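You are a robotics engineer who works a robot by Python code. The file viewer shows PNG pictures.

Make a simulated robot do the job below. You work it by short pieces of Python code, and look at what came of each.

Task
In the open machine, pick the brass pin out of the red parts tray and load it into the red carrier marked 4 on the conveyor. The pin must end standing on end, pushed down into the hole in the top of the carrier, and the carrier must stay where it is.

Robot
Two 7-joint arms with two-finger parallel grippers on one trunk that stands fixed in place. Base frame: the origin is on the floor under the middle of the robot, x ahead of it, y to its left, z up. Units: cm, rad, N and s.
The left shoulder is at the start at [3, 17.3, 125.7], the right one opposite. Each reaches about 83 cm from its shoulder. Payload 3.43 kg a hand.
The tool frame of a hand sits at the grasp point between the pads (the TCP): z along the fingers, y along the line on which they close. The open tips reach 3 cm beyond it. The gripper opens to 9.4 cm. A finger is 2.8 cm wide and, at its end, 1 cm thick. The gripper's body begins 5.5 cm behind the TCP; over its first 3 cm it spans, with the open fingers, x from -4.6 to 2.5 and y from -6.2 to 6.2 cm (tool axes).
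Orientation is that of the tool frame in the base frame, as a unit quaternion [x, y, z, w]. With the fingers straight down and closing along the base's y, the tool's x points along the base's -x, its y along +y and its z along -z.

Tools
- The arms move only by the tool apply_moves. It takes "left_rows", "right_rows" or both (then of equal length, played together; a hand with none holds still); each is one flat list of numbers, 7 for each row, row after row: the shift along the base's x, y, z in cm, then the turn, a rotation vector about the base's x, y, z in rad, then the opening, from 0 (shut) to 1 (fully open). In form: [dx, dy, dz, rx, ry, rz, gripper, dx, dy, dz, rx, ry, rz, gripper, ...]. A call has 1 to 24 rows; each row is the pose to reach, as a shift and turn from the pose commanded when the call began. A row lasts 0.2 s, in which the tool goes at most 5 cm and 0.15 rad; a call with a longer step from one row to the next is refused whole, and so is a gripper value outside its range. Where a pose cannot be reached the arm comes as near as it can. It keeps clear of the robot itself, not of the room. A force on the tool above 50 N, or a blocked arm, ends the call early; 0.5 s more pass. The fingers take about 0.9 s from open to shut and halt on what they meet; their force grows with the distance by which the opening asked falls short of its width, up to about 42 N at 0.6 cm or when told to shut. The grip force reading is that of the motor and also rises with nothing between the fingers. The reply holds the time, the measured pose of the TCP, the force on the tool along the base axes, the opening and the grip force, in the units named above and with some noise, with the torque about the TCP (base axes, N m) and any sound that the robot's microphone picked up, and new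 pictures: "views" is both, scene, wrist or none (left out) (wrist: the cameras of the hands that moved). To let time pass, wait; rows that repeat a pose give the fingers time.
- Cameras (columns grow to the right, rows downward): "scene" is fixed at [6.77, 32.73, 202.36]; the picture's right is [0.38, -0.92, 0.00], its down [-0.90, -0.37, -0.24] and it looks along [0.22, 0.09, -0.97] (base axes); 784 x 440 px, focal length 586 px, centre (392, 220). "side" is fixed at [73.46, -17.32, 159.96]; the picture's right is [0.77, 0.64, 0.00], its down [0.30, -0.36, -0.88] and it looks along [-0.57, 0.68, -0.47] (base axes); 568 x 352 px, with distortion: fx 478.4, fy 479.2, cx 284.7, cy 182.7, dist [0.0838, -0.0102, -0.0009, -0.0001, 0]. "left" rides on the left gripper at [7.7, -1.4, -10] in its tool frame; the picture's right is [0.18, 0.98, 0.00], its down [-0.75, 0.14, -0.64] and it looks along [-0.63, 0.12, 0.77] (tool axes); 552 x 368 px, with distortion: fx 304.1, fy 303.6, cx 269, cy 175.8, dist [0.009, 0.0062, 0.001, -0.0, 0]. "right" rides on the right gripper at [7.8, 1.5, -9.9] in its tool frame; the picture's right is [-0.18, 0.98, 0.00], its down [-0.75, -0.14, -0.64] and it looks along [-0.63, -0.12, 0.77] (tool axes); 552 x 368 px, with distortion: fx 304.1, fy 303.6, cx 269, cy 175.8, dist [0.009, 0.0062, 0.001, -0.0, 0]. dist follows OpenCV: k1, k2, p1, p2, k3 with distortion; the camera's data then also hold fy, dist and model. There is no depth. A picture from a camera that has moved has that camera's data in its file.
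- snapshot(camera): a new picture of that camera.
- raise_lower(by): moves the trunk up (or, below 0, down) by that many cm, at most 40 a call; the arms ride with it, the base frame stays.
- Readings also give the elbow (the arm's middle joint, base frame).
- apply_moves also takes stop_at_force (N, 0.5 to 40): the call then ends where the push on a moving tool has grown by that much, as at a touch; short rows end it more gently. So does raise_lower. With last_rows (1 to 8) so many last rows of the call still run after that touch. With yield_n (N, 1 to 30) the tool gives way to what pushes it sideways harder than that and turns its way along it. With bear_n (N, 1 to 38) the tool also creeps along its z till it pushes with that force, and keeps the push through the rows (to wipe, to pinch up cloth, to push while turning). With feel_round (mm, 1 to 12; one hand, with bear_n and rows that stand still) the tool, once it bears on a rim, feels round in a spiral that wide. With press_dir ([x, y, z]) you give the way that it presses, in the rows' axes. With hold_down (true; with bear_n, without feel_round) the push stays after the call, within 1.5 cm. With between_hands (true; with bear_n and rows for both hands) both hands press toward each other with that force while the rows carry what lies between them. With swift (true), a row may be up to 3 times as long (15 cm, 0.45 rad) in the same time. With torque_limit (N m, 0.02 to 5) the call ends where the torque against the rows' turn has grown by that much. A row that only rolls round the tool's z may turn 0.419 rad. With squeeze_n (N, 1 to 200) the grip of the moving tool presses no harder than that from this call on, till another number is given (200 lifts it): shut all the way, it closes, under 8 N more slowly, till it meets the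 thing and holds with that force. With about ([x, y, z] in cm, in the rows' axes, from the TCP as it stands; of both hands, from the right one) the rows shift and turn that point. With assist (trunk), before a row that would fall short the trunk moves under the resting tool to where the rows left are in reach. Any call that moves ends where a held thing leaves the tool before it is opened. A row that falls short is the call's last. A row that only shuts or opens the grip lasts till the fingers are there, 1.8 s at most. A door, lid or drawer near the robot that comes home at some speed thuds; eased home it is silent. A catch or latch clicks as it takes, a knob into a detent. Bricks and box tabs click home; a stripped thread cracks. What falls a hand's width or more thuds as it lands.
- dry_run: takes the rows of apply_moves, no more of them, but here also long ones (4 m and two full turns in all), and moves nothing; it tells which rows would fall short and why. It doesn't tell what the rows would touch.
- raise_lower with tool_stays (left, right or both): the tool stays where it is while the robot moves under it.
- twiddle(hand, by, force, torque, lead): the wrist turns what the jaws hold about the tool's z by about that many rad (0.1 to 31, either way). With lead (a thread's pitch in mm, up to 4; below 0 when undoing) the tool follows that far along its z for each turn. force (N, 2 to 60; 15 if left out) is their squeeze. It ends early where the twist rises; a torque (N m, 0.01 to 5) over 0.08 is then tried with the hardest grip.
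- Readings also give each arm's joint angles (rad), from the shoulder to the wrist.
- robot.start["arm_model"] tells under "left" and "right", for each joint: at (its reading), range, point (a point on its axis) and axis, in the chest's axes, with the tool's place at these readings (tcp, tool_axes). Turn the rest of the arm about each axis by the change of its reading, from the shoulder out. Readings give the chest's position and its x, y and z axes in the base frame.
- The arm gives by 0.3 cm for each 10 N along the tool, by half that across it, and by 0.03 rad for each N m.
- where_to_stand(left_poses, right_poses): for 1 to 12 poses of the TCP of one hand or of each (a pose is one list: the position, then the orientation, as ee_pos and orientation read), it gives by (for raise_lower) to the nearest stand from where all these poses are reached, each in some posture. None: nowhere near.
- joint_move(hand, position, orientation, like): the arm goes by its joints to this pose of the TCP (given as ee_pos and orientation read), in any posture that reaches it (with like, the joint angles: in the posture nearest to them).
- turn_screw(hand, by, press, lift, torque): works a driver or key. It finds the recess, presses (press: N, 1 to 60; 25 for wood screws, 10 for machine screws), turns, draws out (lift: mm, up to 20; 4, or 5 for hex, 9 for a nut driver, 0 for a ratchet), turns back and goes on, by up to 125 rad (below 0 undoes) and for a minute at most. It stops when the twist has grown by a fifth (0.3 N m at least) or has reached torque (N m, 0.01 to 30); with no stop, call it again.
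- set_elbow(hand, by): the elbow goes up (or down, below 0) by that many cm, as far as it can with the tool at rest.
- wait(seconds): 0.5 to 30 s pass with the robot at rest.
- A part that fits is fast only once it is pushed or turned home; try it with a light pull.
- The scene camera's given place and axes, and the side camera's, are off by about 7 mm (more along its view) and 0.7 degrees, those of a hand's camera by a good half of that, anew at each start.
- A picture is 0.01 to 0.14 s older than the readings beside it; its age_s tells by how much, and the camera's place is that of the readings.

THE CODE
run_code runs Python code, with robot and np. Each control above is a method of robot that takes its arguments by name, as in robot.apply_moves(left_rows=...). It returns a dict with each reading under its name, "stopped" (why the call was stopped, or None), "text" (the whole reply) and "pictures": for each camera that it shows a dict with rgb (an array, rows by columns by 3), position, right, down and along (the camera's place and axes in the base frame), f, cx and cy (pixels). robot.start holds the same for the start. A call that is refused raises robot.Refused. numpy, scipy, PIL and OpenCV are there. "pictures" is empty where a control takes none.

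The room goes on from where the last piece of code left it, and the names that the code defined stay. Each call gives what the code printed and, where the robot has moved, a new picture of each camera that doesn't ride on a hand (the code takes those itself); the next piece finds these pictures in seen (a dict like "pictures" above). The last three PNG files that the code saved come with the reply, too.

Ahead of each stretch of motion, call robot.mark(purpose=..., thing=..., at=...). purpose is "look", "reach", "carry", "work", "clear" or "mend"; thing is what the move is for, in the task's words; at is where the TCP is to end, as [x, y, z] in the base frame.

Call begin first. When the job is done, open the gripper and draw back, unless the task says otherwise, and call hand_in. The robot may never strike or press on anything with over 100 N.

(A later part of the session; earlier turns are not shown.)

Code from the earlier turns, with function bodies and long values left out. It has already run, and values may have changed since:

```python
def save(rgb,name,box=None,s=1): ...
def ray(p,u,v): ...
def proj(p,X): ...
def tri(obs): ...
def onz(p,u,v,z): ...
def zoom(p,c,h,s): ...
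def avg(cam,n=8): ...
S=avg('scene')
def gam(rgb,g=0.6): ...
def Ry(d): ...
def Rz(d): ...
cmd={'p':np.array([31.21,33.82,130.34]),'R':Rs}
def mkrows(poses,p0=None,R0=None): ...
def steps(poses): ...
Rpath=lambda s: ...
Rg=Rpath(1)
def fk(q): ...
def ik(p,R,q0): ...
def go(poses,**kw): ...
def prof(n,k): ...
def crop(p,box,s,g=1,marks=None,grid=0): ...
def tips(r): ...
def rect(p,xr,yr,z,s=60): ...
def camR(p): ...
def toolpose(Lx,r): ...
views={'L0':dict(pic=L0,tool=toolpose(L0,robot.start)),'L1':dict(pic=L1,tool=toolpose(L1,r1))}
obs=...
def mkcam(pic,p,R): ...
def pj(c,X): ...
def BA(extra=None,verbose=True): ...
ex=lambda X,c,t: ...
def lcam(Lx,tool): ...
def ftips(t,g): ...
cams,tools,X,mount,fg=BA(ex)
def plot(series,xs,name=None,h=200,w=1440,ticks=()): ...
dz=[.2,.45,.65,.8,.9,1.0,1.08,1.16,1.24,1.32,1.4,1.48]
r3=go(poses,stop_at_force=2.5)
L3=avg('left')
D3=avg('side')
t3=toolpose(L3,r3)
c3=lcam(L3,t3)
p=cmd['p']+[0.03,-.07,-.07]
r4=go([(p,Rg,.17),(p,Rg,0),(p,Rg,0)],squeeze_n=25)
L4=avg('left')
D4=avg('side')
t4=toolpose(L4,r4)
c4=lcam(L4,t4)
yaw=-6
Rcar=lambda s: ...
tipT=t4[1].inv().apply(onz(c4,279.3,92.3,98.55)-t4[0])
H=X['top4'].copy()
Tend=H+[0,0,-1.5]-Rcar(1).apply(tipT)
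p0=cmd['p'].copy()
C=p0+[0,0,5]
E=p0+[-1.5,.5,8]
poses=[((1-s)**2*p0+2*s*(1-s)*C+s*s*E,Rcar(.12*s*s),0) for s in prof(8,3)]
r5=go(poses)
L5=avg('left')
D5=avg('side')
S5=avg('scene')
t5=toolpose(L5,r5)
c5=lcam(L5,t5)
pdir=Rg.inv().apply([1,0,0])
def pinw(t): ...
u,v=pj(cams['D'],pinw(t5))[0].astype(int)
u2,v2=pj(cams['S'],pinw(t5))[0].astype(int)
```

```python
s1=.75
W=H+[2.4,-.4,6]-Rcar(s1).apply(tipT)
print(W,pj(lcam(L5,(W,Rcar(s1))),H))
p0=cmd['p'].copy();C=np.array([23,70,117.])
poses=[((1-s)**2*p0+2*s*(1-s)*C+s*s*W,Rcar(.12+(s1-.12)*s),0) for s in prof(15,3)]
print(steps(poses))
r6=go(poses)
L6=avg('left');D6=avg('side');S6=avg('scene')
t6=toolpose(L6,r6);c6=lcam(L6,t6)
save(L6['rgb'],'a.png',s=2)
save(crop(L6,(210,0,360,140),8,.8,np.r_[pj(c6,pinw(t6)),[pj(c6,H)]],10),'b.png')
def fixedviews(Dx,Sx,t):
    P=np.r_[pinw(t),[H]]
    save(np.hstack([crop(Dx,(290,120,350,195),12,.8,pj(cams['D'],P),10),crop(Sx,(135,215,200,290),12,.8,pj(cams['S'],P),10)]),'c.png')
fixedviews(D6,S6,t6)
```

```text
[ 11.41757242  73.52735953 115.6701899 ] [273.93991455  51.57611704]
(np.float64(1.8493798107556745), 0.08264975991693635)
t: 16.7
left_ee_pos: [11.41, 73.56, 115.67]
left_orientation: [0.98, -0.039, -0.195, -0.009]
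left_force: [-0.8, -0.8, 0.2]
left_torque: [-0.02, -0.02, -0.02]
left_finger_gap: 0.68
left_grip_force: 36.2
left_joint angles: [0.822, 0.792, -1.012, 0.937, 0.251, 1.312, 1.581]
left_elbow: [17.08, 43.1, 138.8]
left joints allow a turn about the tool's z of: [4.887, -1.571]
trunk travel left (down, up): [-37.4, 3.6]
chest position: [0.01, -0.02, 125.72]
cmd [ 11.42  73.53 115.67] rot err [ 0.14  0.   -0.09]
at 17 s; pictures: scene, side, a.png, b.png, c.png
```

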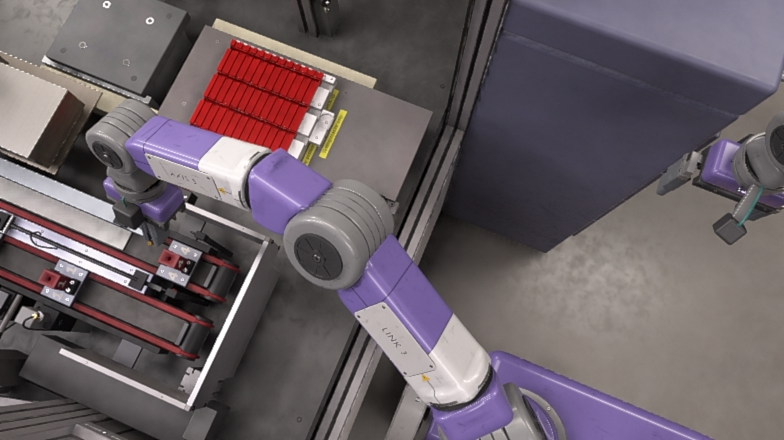

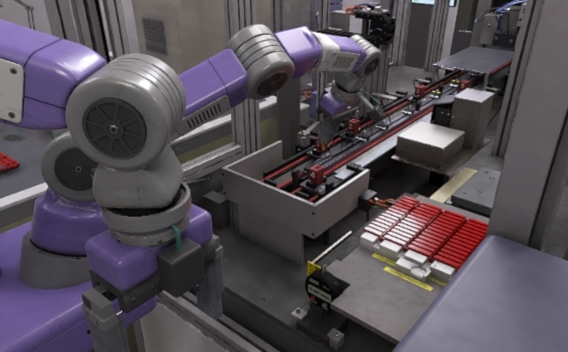

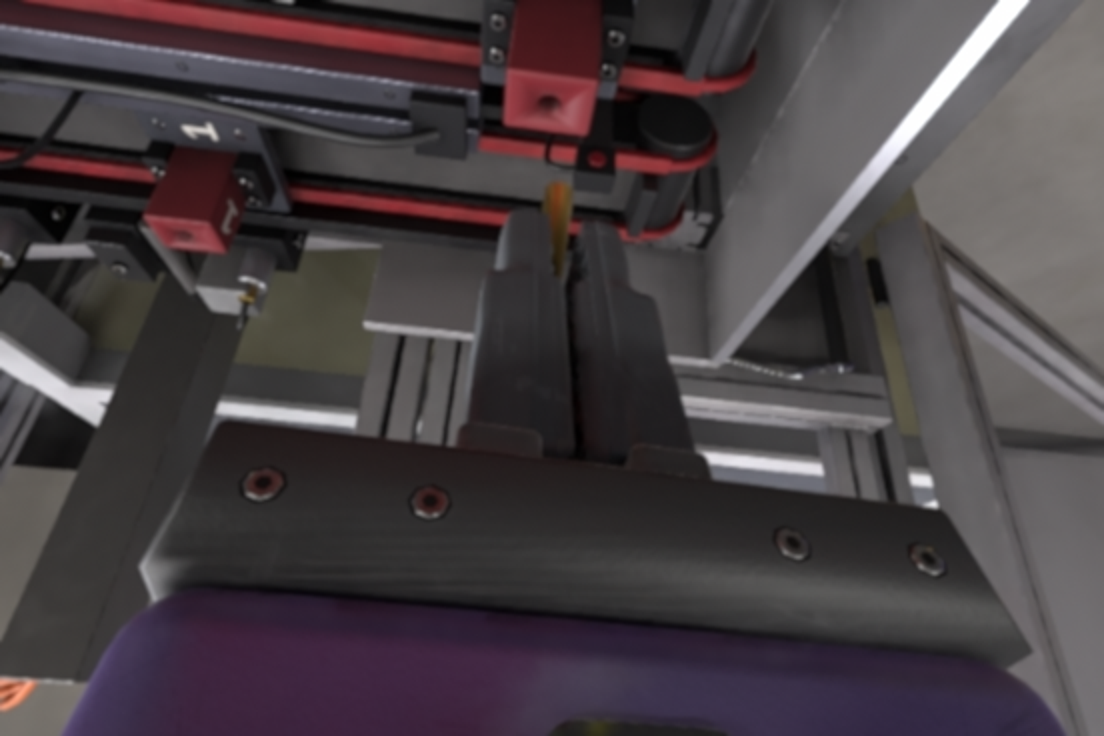

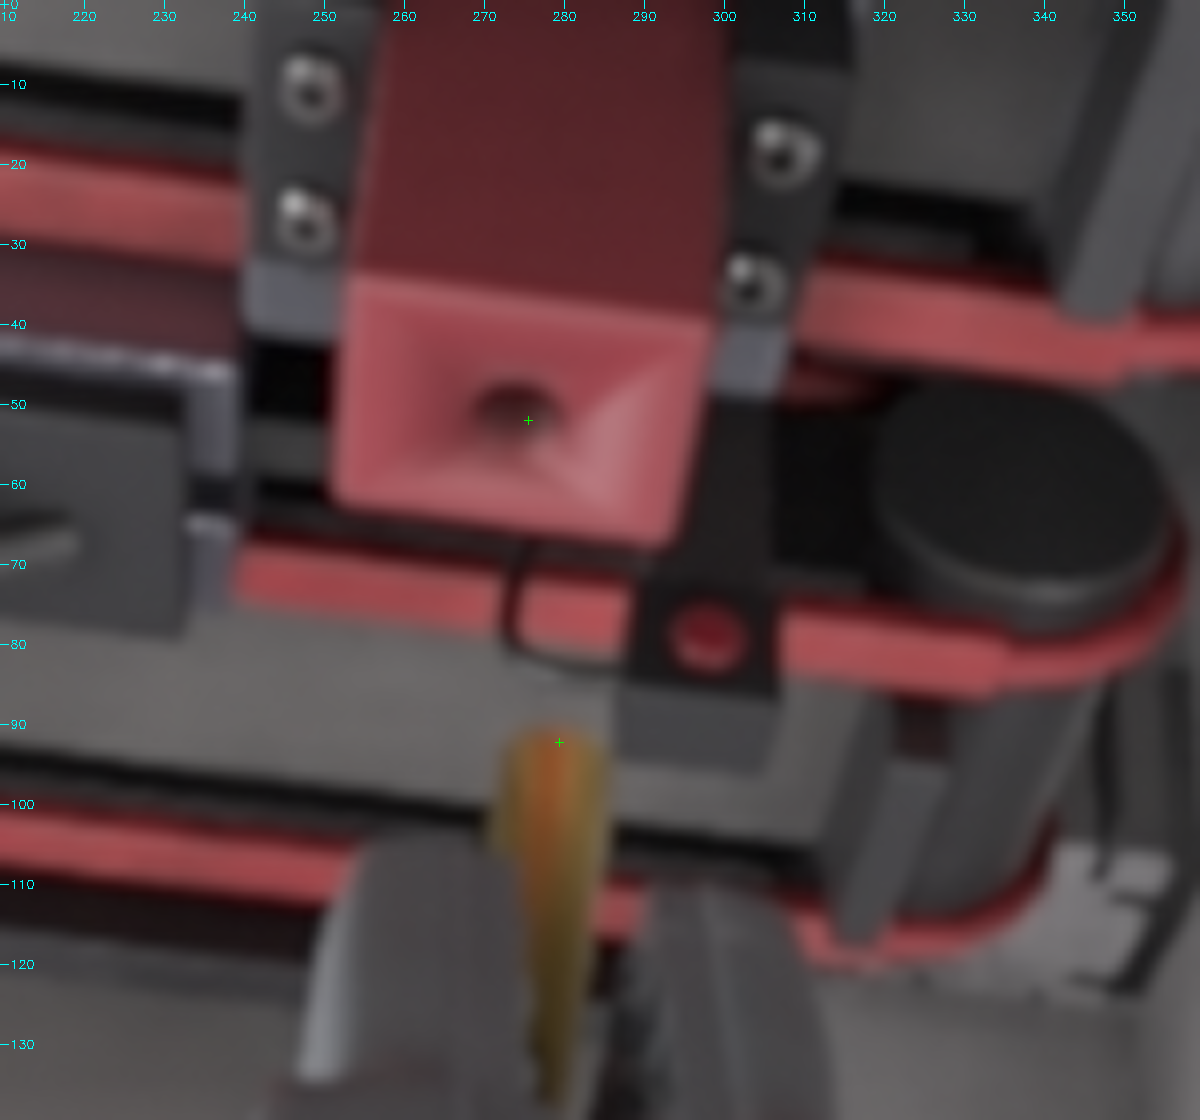

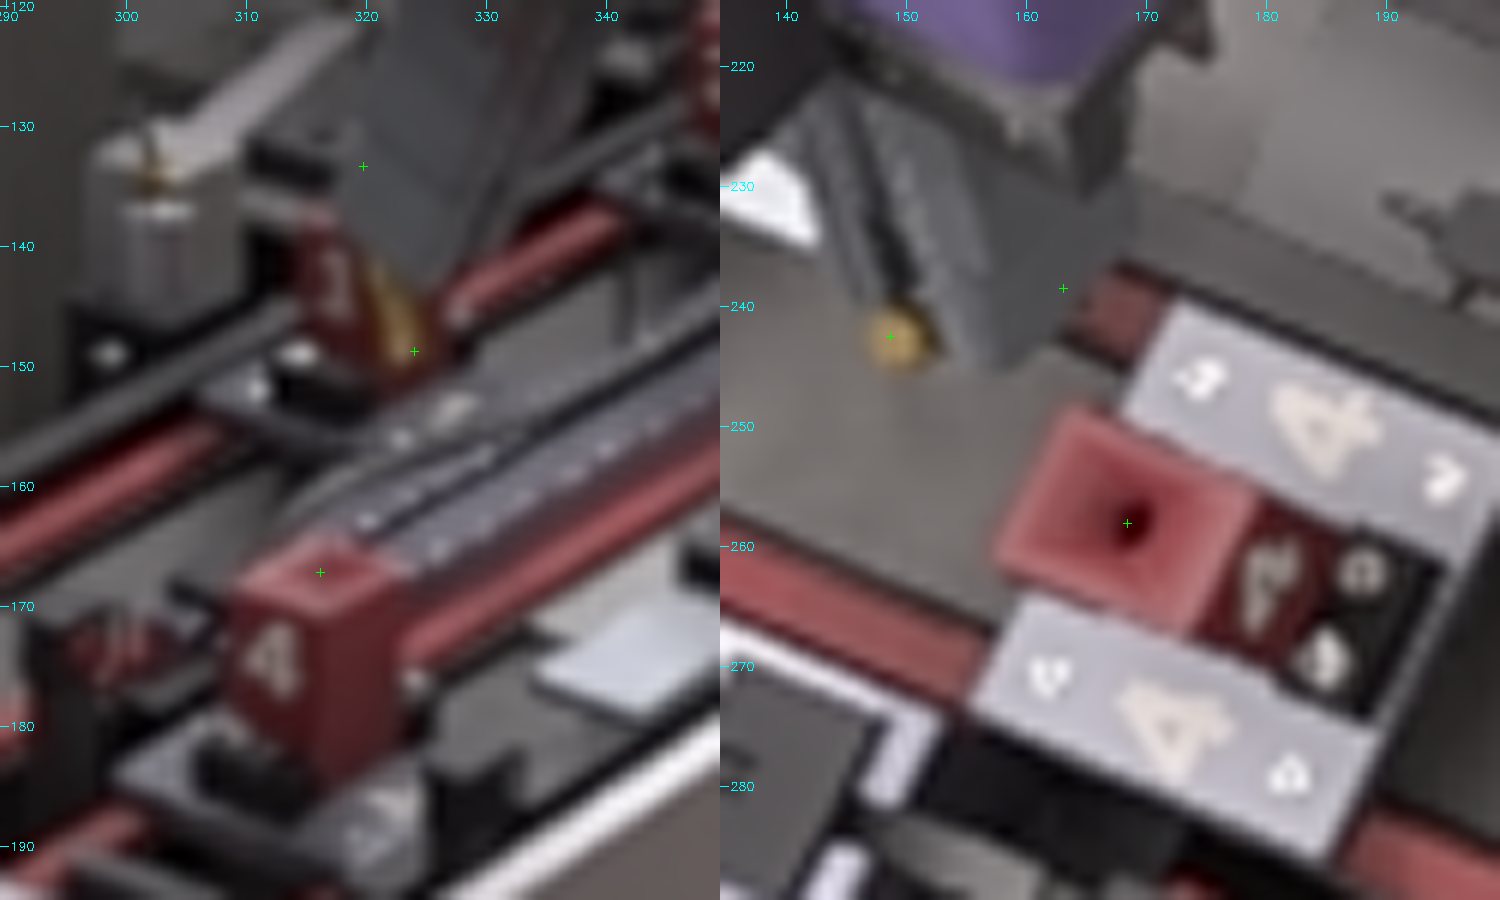

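```python
views['L6']=dict(pic=L6,tool=t6);views['L3']=dict(pic=L3,tool=t3)
obs['pinB']['L3']=(281.3,90.8);obs['s2']['L3']=(362.2,38.2);obs['y1']['L3']=(376.8,94.8);obs['w2']['L3']=(343,60.4)
obs['top4']['L6']=(274,51.4);obs['top4']['S']=(168.2,258)
obs['k1']={'L6':(253,33.3),'S':(163.5,247.8)};obs['k2']={'L6':(299,39.3),'S':(179.3,254.6)}
obs['k3']={'L6':(293.7,68.2),'S':(173,268)};obs['k4']={'L6':(250.6,62.3),'S':(157,261.5)}
ex2=lambda X,c,t:ex(X,c,t)+[(X[k][2]-X['top4'][2])/.02 for k in ('k1','k2','k3','k4')]+list((sum(X[k][:2] for k in ('k1','k2','k3','k4'))/4-X['top4'][:2])/.02)
cams,tools,X,mount,fg=BA(ex2)
H=X['top4'].copy()
c4=lcam(L4,t4);tipT=t4[1].inv().apply(onz(c4,279.3,92.3,X['pinB'][2])-t4[0]);print(tipT,tools['L6'][0])
```

```text
cost 30.58422262046837 105 mount [-0.54 -0.13 -0.7 ] [-0.18  0.41 -0.08] [  8.16  -2.05 -10.47] fing [-0.01 -0.01  0.07]
S [ 0.49 -0.17  0.04] [-0.31 -0.14  0.49] D [-0.13  0.1   0.64] [-0.22  0.19  0.28]
pinA [30.63 66.99 98.54] {'L0': [0.5, -0.0], 'L1': [0.2, -0.1], 'S': [0.4, -0.7], 'D': [-0.4, -0.3]}
pinB [34.63 66.99 98.54] {'L0': [-0.2, 0.0], 'L1': [-0.3, -0.4], 'S': [0.1, -0.1], 'D': [0.4, 0.3], 'L2': [0.0, 0.1], 'L3': [-0.0, 0.4]}
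s1 [32.63 64.32 96.34] {'L0': [0.1, 0.0], 'L1': [-0.0, -0.1], 'S': [0.1, 0.2]}
s2 [39.82 61.93 96.61] {'L0': [-0.1, -0.0], 'L1': [-0.0, 0.2], 'S': [-0.0, 0.1], 'L2': [-0.0, -0.3], 'L3': [0.0, 0.1]}
s3 [43.64 61.63 95.86] {'L0': [0.0, 0.4], 'L1': [0.1, 0.1], 'S': [-0.1, 0.0], 'L2': [-0.1, 0.1]}
s4 [45.94 63.96 97.46] {'L0': [-0.1, 0.2], 'S': [-0.2, 0.2]}
y1 [36.99 59.77 94.93] {'L0': [-0.1, 0.2], 'L1': [0.0, 0.2], 'S': [-0.2, 0.1], 'D': [-0.1, -0.2], 'L2': [-0.0, -0.1], 'L3': [0.1, -0.0]}
y2 [47.53 59.73 94.94] {'L0': [-0.1, -0.1], 'S': [-0.3, 0.4], 'D': [0.5, 0.3]}
y3 [32.66 62.34 94.93] {'L0': [-0.0, 0.1], 'S': [-0.1, -0.1], 'D': [-0.4, 0.0]}
w1 [28.46 63.39 97.43] {'L0': [0.4, 0.1], 'L1': [0.3, 0.0], 'S': [-0.0, -0.2], 'D': [-0.1, 0.0]}
w2 [37.67 63.33 97.44] {'L0': [-0.2, -0.8], 'L1': [-0.5, 0.1], 'S': [0.3, 0.0], 'D': [-0.1, 0.2], 'L2': [0.1, 0.1], 'L3': [-0.0, -0.3]}
wc [ 17.62  60.48 102.91] {'S': [-0.0, -0.1], 'D': [-0.1, 0.1]}
we [ 17.73  84.08 102.9 ] {'S': [-0.0, -0.4], 'D': [-0.6, -0.1]}
wc2 [-12.51  60.54 102.92] {'S': [0.1, 0.3], 'D': [0.7, 0.1]}
top4 [  8.09  74.15 104.36] {'S': [0.0, -0.0], 'D': [0.3, -0.1], 'L6': [0.1, 0.1]}
k1 [  9.34  75.71 104.36] {'L6': [0.0, -0.0], 'S': [-0.1, 0.0]}
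k2 [  9.34  72.6  104.36] {'L6': [-0.2, 0.0], 'S': [0.4, 0.0]}
k3 [  6.83  72.53 104.36] {'L6': [-0.2, -0.1], 'S': [0.3, 0.4]}
k4 [  6.85  75.75 104.36] {'L6': [0.2, 0.0], 'S': [-0.6, -0.3]}
L0 -1 1 [-0.3  0.3]; L0 1 1 [ 0.4 -0.6]; L0 -1 -1 [-0.3  0.9]; L0 1 -1 [-0.8 -2.3]; L1 -1 1 [0.9 0.5]; L1 1 1 [-1.  -0.6]; L1 1 -1 [-0.6 -0.4]; D 1 1 [-0.1 -0.5]; D -1 1 [ 0.  -0.3]; L2 -1 1 [-0.4  0.4]; L2 1 1 [ 0.3 -0.3]; D 1 -1 [ 0.3 -0.4]; 
[ 1.12899808 -0.04349398  5.31806968] [ 11.4513547   73.58005844 115.70807106]
at 17 s; pictures: none, as the robot has not moved
```

```python
Rp=Rcar(1)
tip0=cmd['p']+cmd['R'].apply(tipT);tip1=H+[0,0,.6];C=H+[0,0,3.2]
poses=[]
for s in prof(10,4):
    R=Rcar(s1+(1-s1)*min(1,1.1*s));poses.append(((1-s)**2*tip0+2*s*(1-s)*C+s*s*tip1-R.apply(tipT),R,0))
print(steps(poses))
r7=go(poses)
L7=avg('left',12);D7=avg('side',12);S7=avg('scene',12)
t7=toolpose(L7,r7);c7=lcam(L7,t7);print(pinw(t7))
save(L7['rgb'],'a.png',s=2)
K=np.array([X[k] for k in ('top4','k1','k2','k3','k4')])
save(crop(L7,(230,40,330,140),12,.8,np.r_[pj(c7,pinw(t7)),pj(c7,K)],10),'b.png')
fixedviews(D7,S7,t7)
```

```text
(np.float64(1.0554702078462073), 0.0721545738303796)
t: 19.0
left_ee_pos: [11.07, 73.78, 109.5]
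left_orientation: [0.922, -0.048, -0.382, -0.023]
left_force: [-0.4, 0.6, -0.9]
left_torque: [0.03, 0.0, 0.0]
left_finger_gap: 0.68
left_grip_force: 36.5
left_joint angles: [0.773, 1.07, -1.133, 0.862, 0.084, 1.299, 1.759]
left_elbow: [21.35, 43.68, 131.48]
left joints allow a turn about the tool's z of: [5.061, -1.396]
trunk travel left (down, up): [-37.4, 3.6]
chest position: [0.01, -0.01, 125.72]
cmd [ 11.03  73.8  109.52] rot err [ 0.33 -0.01 -0.1 ]
[[  8.0985564   74.14003091 104.99535262]
 [  8.09011077  74.11804286 108.99528327]]
at 19 s; pictures: scene, side, a.png, b.png, c.png
```

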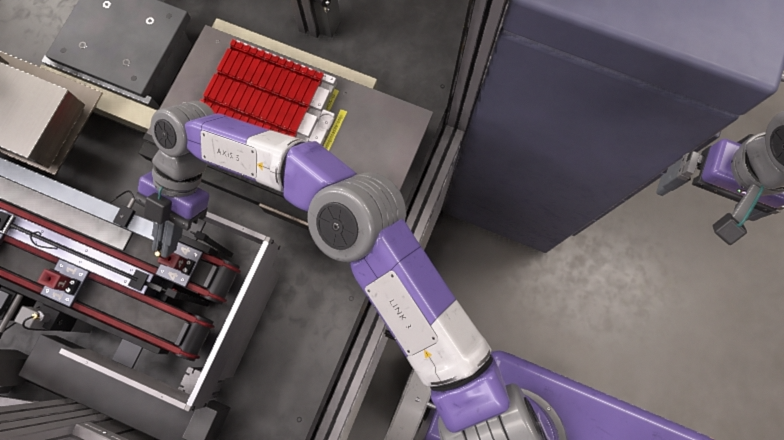

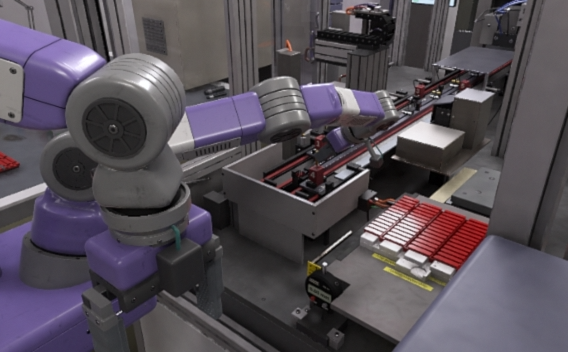

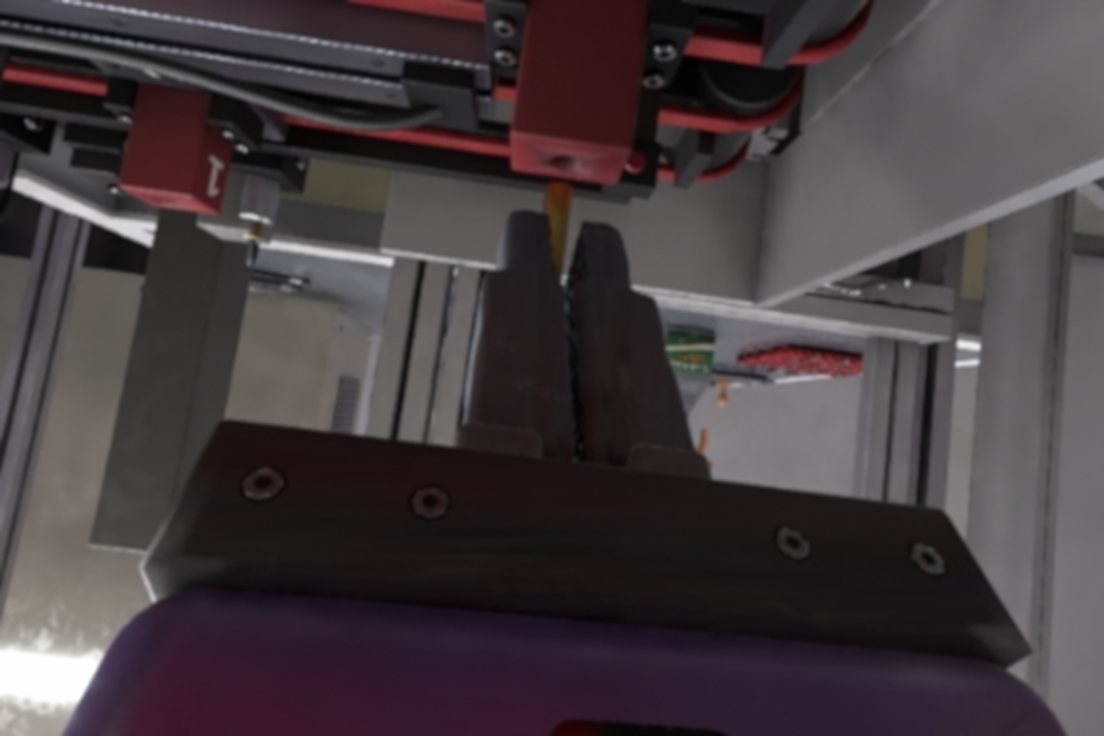

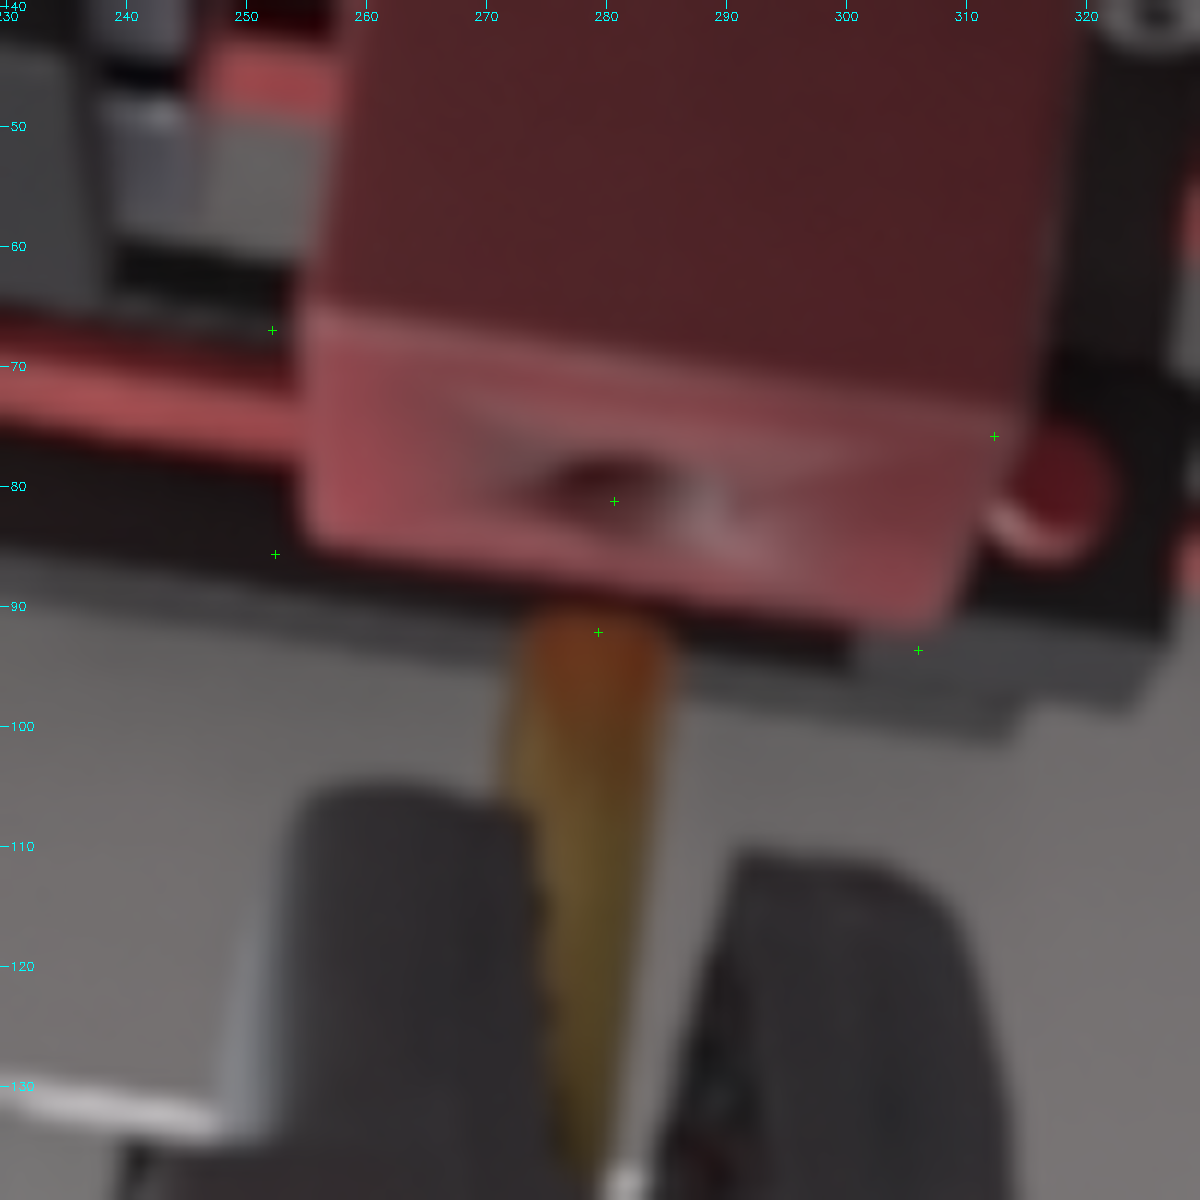

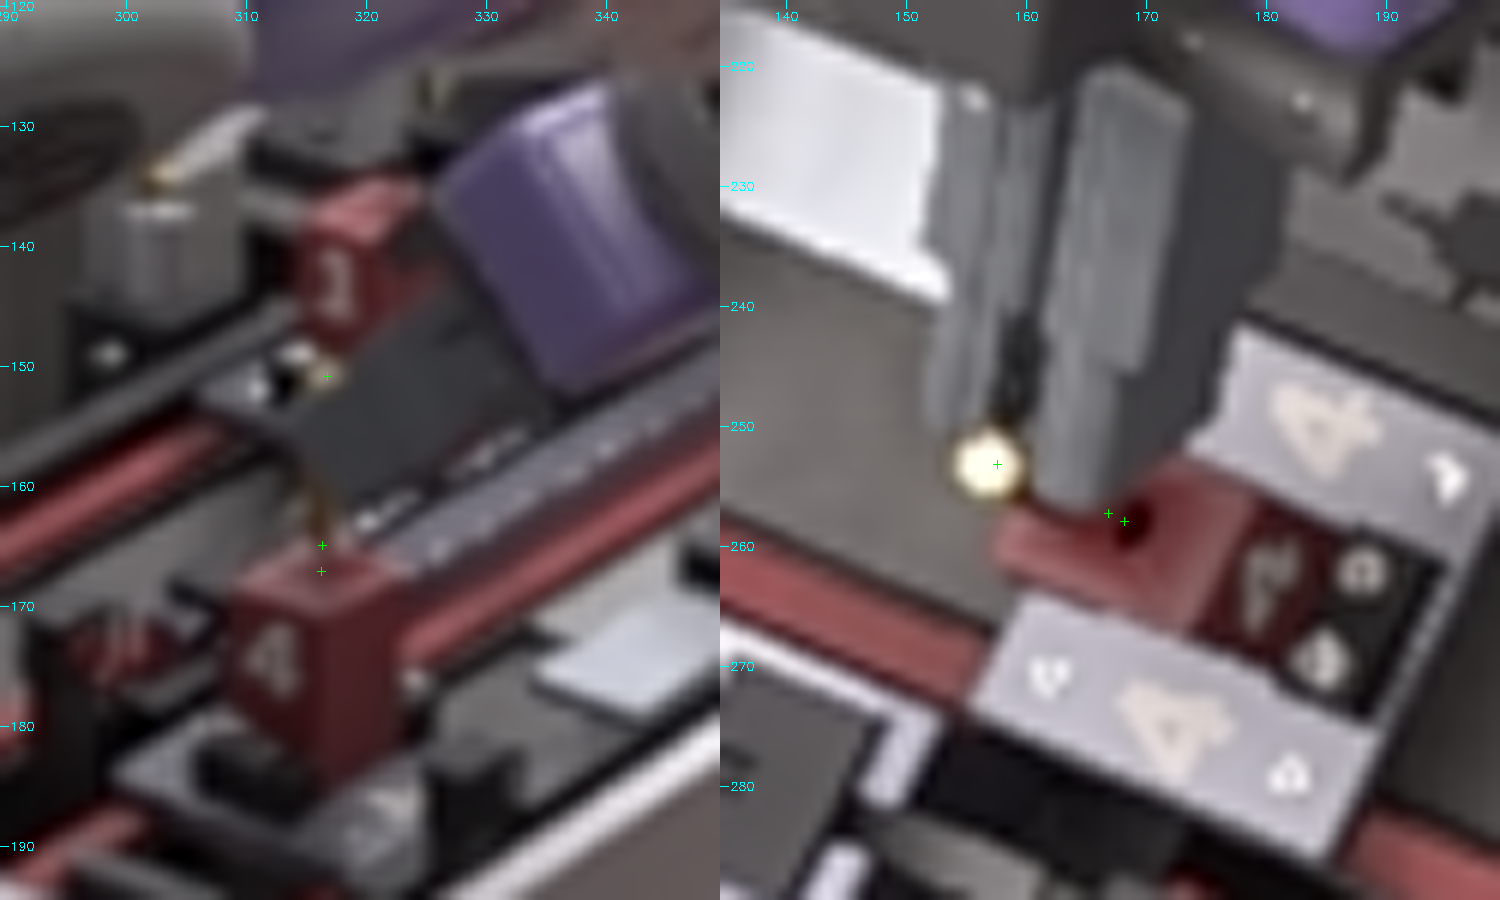

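```python
def cen(p,c,h,fn):
    a=p['rgb'][c[1]-h:c[1]+h+1,c[0]-h:c[0]+h+1];w=np.clip(fn(a),0,None);v,u=np.mgrid[-h:h+1,-h:h+1]
    return np.array([c[0]+(w*u).sum()/w.sum(),c[1]+(w*v).sum()/w.sum()])
top7=cen(S7,(157,253),4,lambda a:a[...,1]-150);top6=cen(S6,(149,243),4,lambda a:a[...,0]-a[...,2]-25)
print(top7,top6,'hole in S',cen(S,(168,258),4,lambda a:90-a[...,0]),'top in S',cen(S,(168,258),13,lambda a:((a[...,0]-a[...,1]>35)&(a[...,0]>115))*1.))
views['L7']=dict(pic=L7,tool=t7)
obs['top4']['L7']=(282.7,79.8);obs['k1']['L7']=(254.3,64.8);obs['k2']['L7']=(314.8,73.8);obs['k3']['L7']=(308.2,92.2);obs['k4']['L7']=(254.8,84.6)
cams,tools,X,mount,fg=BA(ex2,verbose=False)
H=X['top4'].copy()
c4=lcam(L4,t4);tipT=t4[1].inv().apply(onz(c4,279.3,92.3,X['pinB'][2])-t4[0])
print('H',H,'pin',pinw(tools['L7']),'tipT',tipT)
for k in ('top4','k1','k2','k3','k4'): print(k,X[k].round(2),{v:(pj(cams[v],X[k])-uv).round(1).tolist() for v,uv in obs[k].items()})
P=pinw(tools['L7']);print('top by scene',onz(cams['S'],*top7,P[1][2]))
P=pinw(tools['L6']);print('pose 6',P[1],onz(cams['S'],*top6,P[1][2]))
P=pinw(tools['L7'])
save(np.hstack([crop(D7,(302,142,332,187),20,.55,pj(cams['D'],np.r_[P,[H]]),5),crop(np.clip(128+2*(D7['rgb']-D6['rgb']),0,255),(302,142,332,187),20,1,pj(cams['D'],np.r_[P,[H]]),5)]),'a.png')
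save(crop(L7,(245,55,325,125),14,.7,np.r_[pj(cams['L7'],np.array([P[0]+[0,0,d] for d in (1,.5,0,-.35,-.7)])),pj(cams['L7'],H+.42*np.array([[np.cos(a),np.sin(a),0] for a in np.arange(8)*np.pi/4]))],10),'b.png')
```

```text
[156.75045548 253.32694681] [149.32105972 242.94701392] hole in S [168.78011318 258.1734034 ] top in S [168.3        257.99565217]
H [  8.03734453  74.10032636 104.2628679 ] pin [[  8.04430259  74.19640883 105.01708858]
 [  8.03567602  74.17310732 109.01701141]] tipT [ 1.10063385 -0.04342747  5.34627368]
top4 [  8.04  74.1  104.26] {'S': [0.0, 0.0], 'D': [0.3, -0.0], 'L6': [0.1, 0.1], 'L7': [0.1, -0.2]}
k1 [  9.29  75.68 104.26] {'L6': [-0.0, -0.2], 'S': [-0.1, 0.0], 'L7': [-0.0, 0.3]}
k2 [  9.3   72.54 104.26] {'L6': [-0.1, -0.1], 'S': [0.5, 0.1], 'L7': [-0.1, 0.2]}
k3 [  6.78  72.48 104.27] {'L6': [-0.1, -0.1], 'S': [0.3, 0.4], 'L7': [-0.1, 0.0]}
k4 [  6.79  75.69 104.26] {'L6': [0.5, 0.2], 'S': [-0.6, -0.3], 'L7': [-0.2, -0.2]}
top by scene [  7.97  74.14 109.02]
pose 6 [  8.92826649  73.7997187  114.02501528] [  8.93  73.71 114.03]
at 19 s; pictures: a.png, b.png
```

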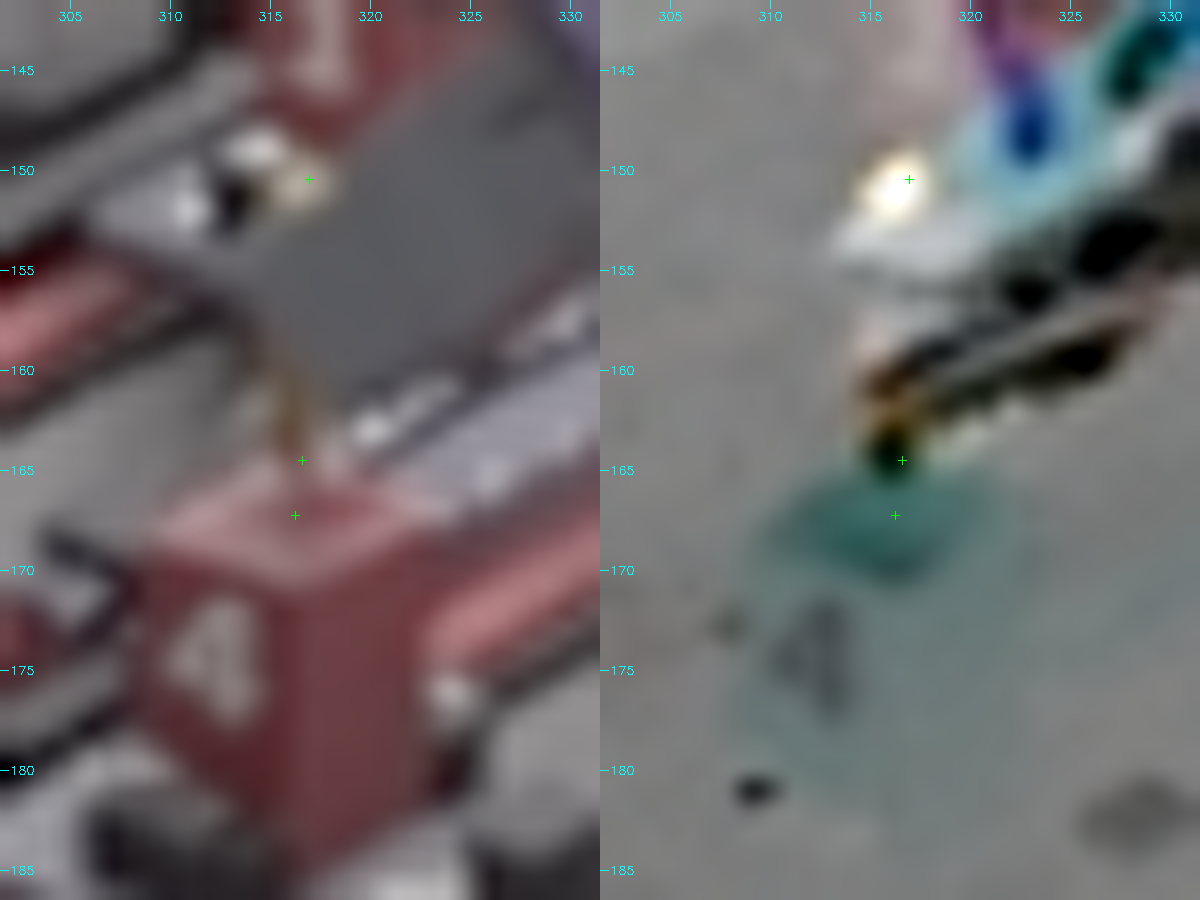

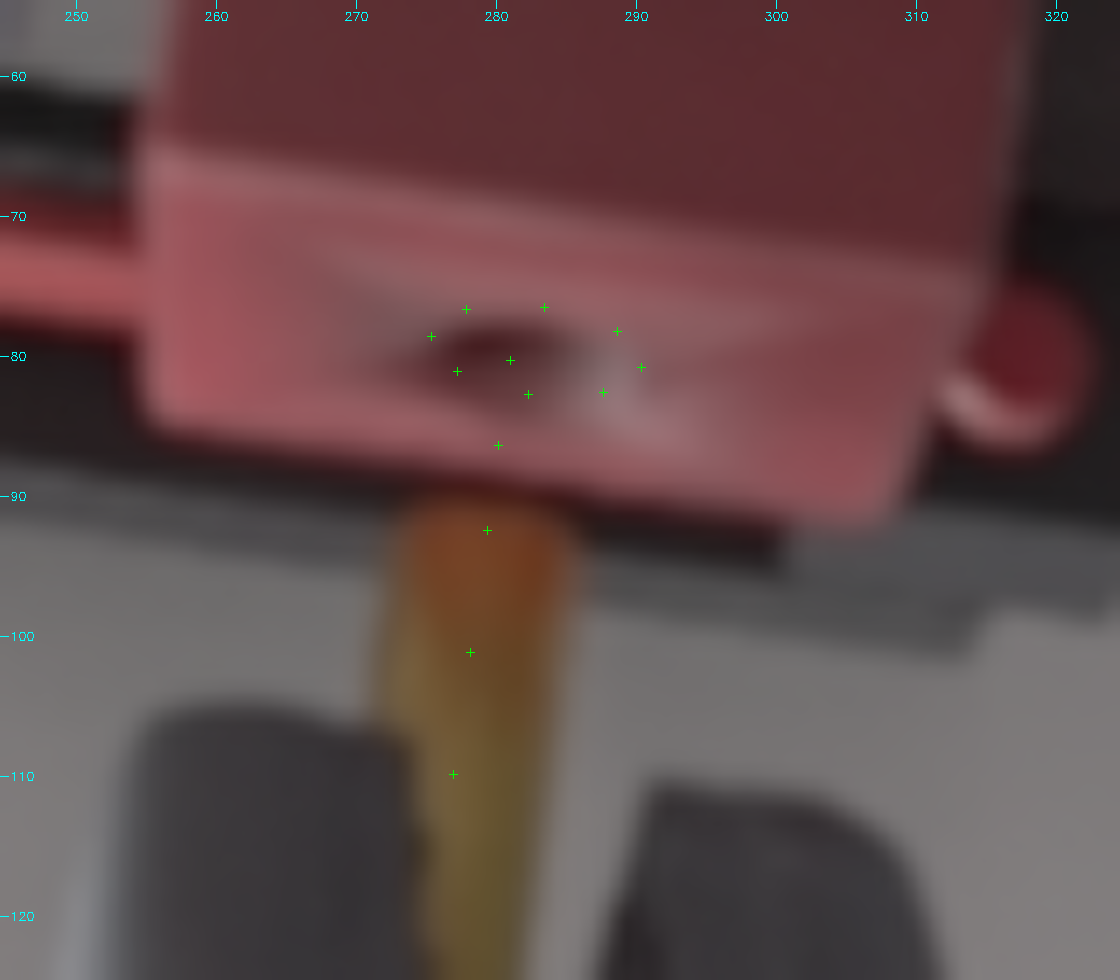

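```python
p0=cmd['p'].copy();pH=p0.copy()
dz=[.12,.28,.44,.58,.7,.8,.9,1.0,1.12,1.25,1.4,1.55,1.7,1.85,2.0,2.15,2.3,2.42]
poses=[(p0+[.04*min(1,d/.4),-.085*min(1,d/.4),-d],Rp,0) for d in dz]
robot.mark(purpose='carry',thing='brass pin into the hole of carrier 4',at=[float(v) for v in poses[-1][0].round(1)])
r8=go(poses,stop_at_force=4)
L8=avg('left',12);D8=avg('side',12);S8=avg('scene',12)
t8=toolpose(L8,r8);c8=lcam(L8,t8);print(pinw(t8))
K=np.array([X[k] for k in ('top4','k1','k2','k3','k4')])
save(crop(L8,(230,55,330,155),12,.7,np.r_[pj(c8,pinw(t8)),pj(c8,K)],10),'b.png')
fixedviews(D8,S8,t8)
```

```text
t: 22.9
left_ee_pos: [11.08, 73.74, 107.05]
left_orientation: [0.923, -0.049, -0.382, -0.023]
left_force: [-0.4, 0.0, 0.0]
left_torque: [-0.02, -0.01, 0.03]
left_finger_gap: 0.68
left_grip_force: 36.2
left_joint angles: [0.787, 1.108, -1.119, 0.86, 0.094, 1.269, 1.784]
left_elbow: [21.75, 43.55, 129.78]
left joints allow a turn about the tool's z of: [5.061, -1.396]
trunk travel left (down, up): [-37.4, 3.6]
chest position: [0.01, -0.01, 125.72]
cmd [ 11.07  73.71 107.1 ] rot err [ 0.28 -0.05 -0.2 ]
[[  8.04282954  74.04459425 102.54568093]
 [  8.03867771  74.01872632 106.54559513]]
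at 23 s; pictures: scene, side, b.png, c.png
```

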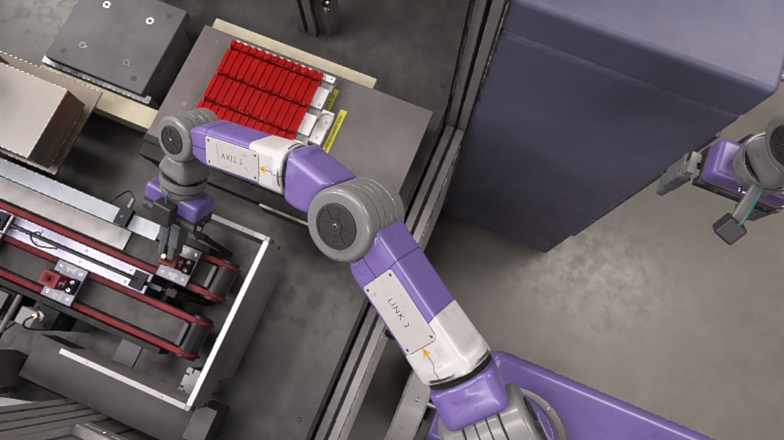

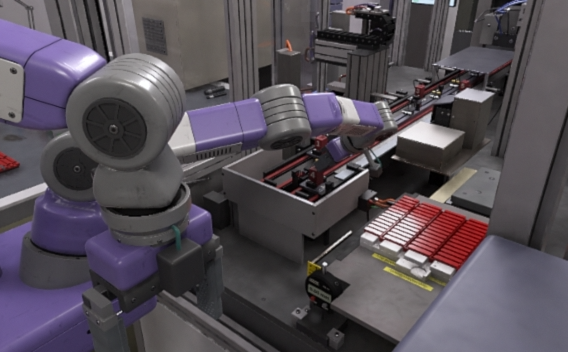

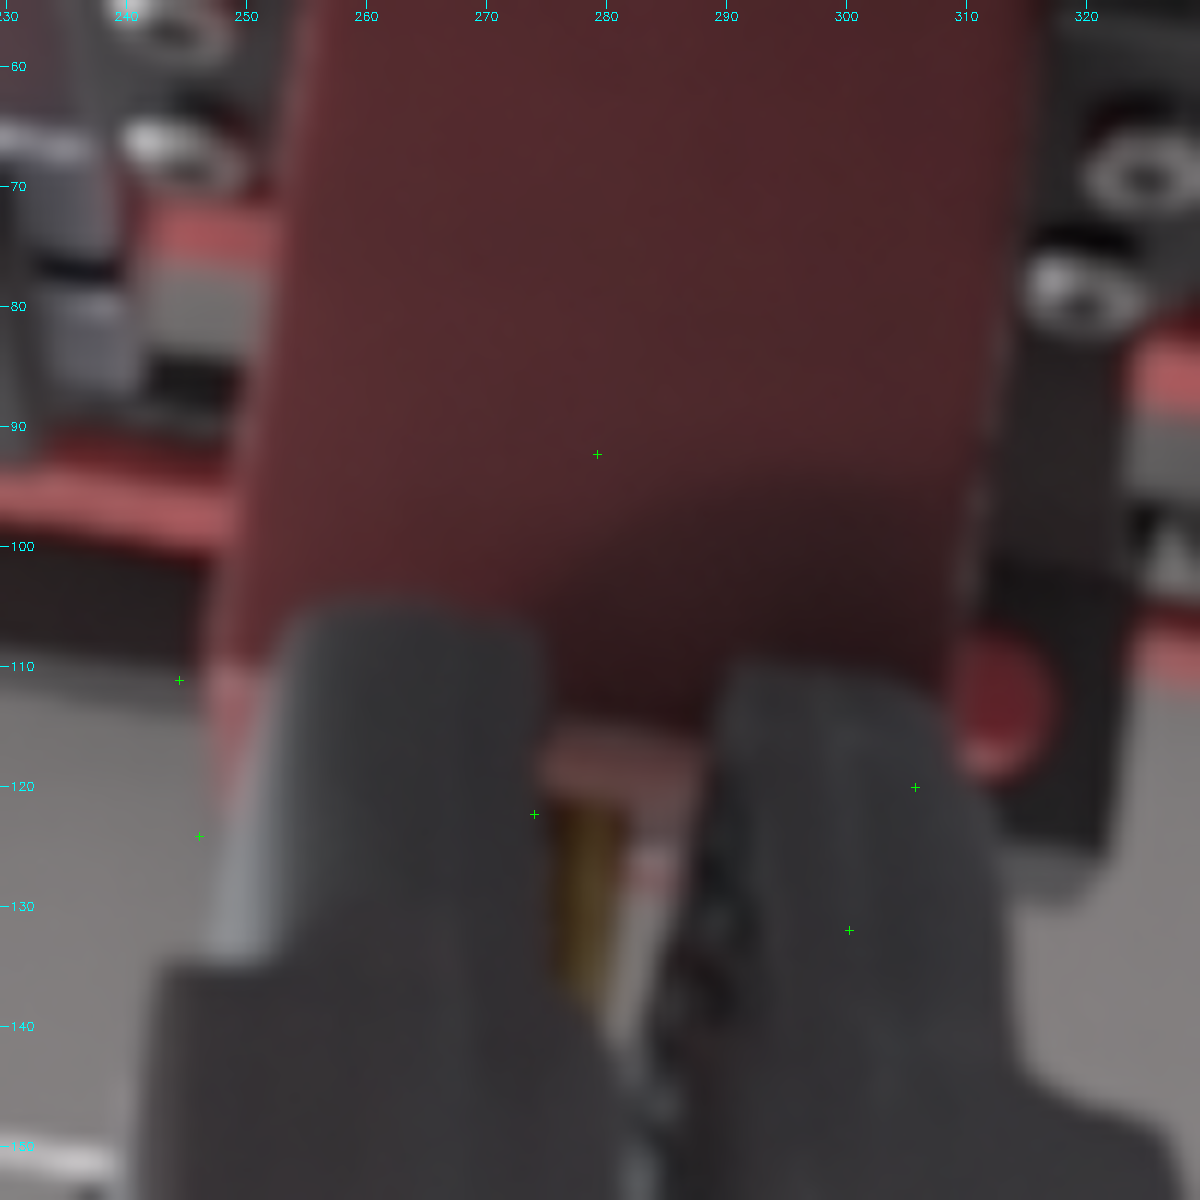

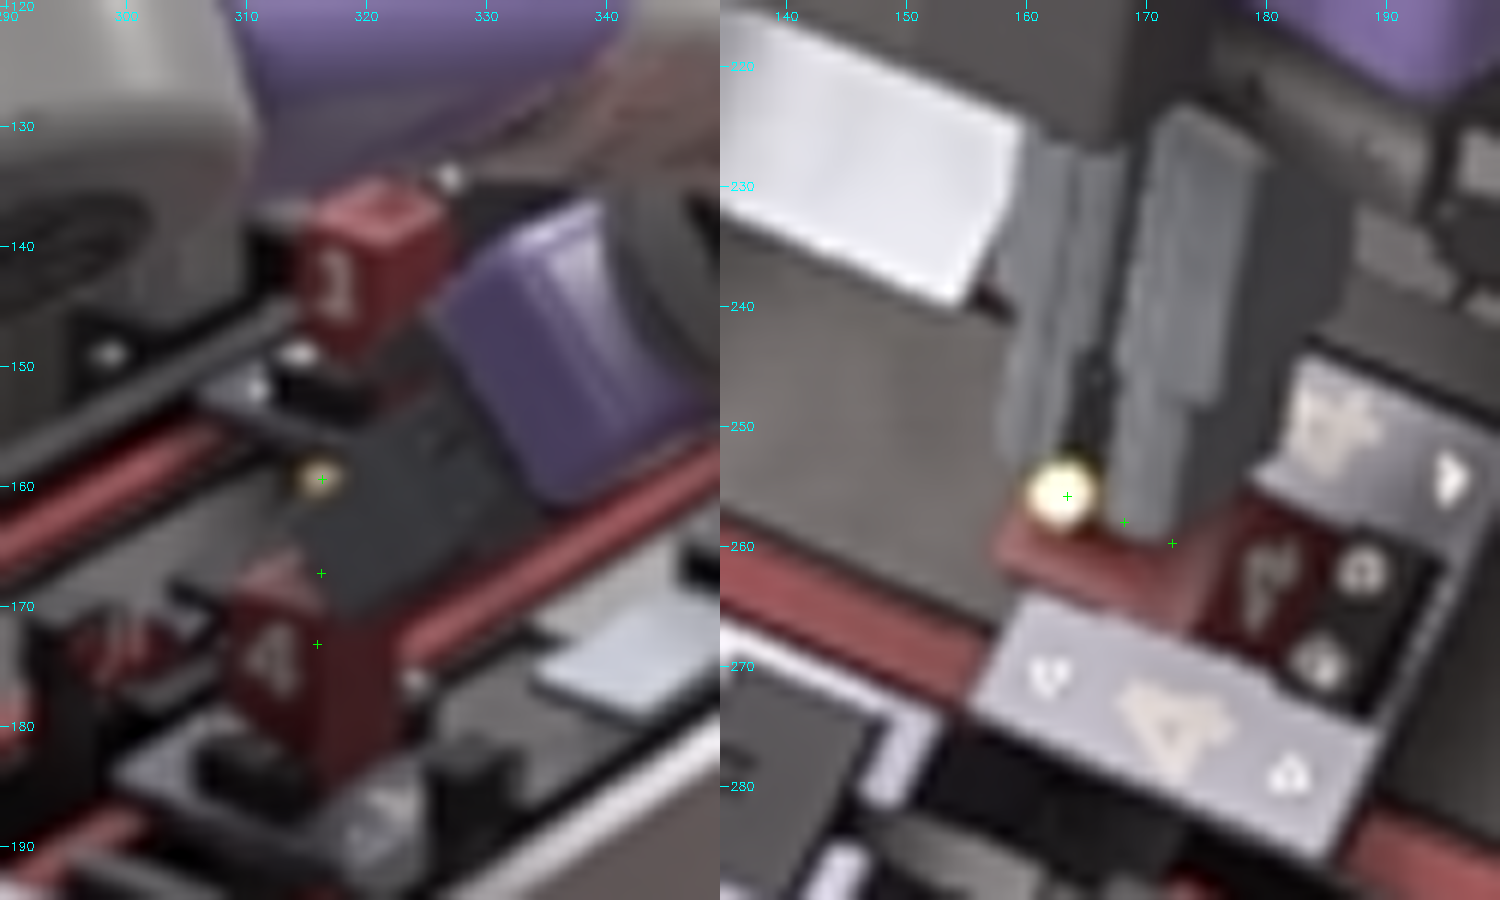

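```python
tt=(tools['L7'][0]+(cmd['p']-pH),tools['L7'][1])
print(pinw(tt),pj(lcam(L8,tt),X['k1']))
edge=np.array([X['k1']*(1-s)+X['k2']*s for s in np.linspace(0,1,7)])
print(tt[1].inv().apply(edge-tt[0]).round(2))
top8=cen(S8,(163,255),4,lambda a:a[...,1]-150);print(top8,onz(cams['S'],*top8,pinw(tt)[1][2]))
print('camera',lcam(L8,tt)['position'])
```

```text
[[  8.08430259  74.11140883 102.59708858]
 [  8.07567602  74.08810732 106.59701141]] [245.91923448 110.64098136]
[[ 0.67 -1.74  3.45]
 [ 0.71 -1.22  3.4 ]
 [ 0.74 -0.7   3.36]
 [ 0.78 -0.18  3.32]
 [ 0.82  0.34  3.28]
 [ 0.86  0.86  3.24]
 [ 0.89  1.38  3.19]]
[162.87561657 255.57033339] [  8.04  74.11 106.6 ]
camera [ 24.33651868  74.35581699 108.83116414]
at 23 s; pictures: none, as the robot has not moved
```

```python
p0=cmd['p'].copy()
poses=[(p0+[0,0,-d],Rp,0) for d in (.1,.19,.27)]
robot.mark(purpose='work',thing='brass pin',at=[float(v) for v in poses[-1][0].round(1)])
r9=go(poses,stop_at_force=4)
S9=avg('scene',8);D9=avg('side',8);L9=avg('left',8)
tt=(tools['L7'][0]+(poses[-1][0]-pH),tools['L7'][1])
top9=cen(S9,(163,256),4,lambda a:a[...,1]-150);print(top9,pinw(tt))
fixedviews(D9,S9,tt)
```

```text
t: 23.7
left_ee_pos: [11.02, 73.7, 106.92]
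left_orientation: [0.923, -0.047, -0.381, -0.022]
left_force: [-0.3, -0.5, 1.6]
left_torque: [-0.02, 0.05, -0.02]
left_finger_gap: 0.68
left_grip_force: 36.4
left_joint angles: [0.789, 1.112, -1.117, 0.859, 0.096, 1.269, 1.785]
left_elbow: [21.48, 43.72, 129.93]
left joints allow a turn about the tool's z of: [5.061, -1.396]
trunk travel left (down, up): [-37.4, 3.6]
chest position: [0.01, -0.03, 125.72]
cmd [ 11.07  73.71 106.83] rot err [ 0.26 -0.15  0.06]
[163.49670012 255.95570021] [[  8.08430259  74.11140883 102.32708858]
 [  8.07567602  74.08810732 106.32701141]]
at 24 s; pictures: scene, side, c.png
```

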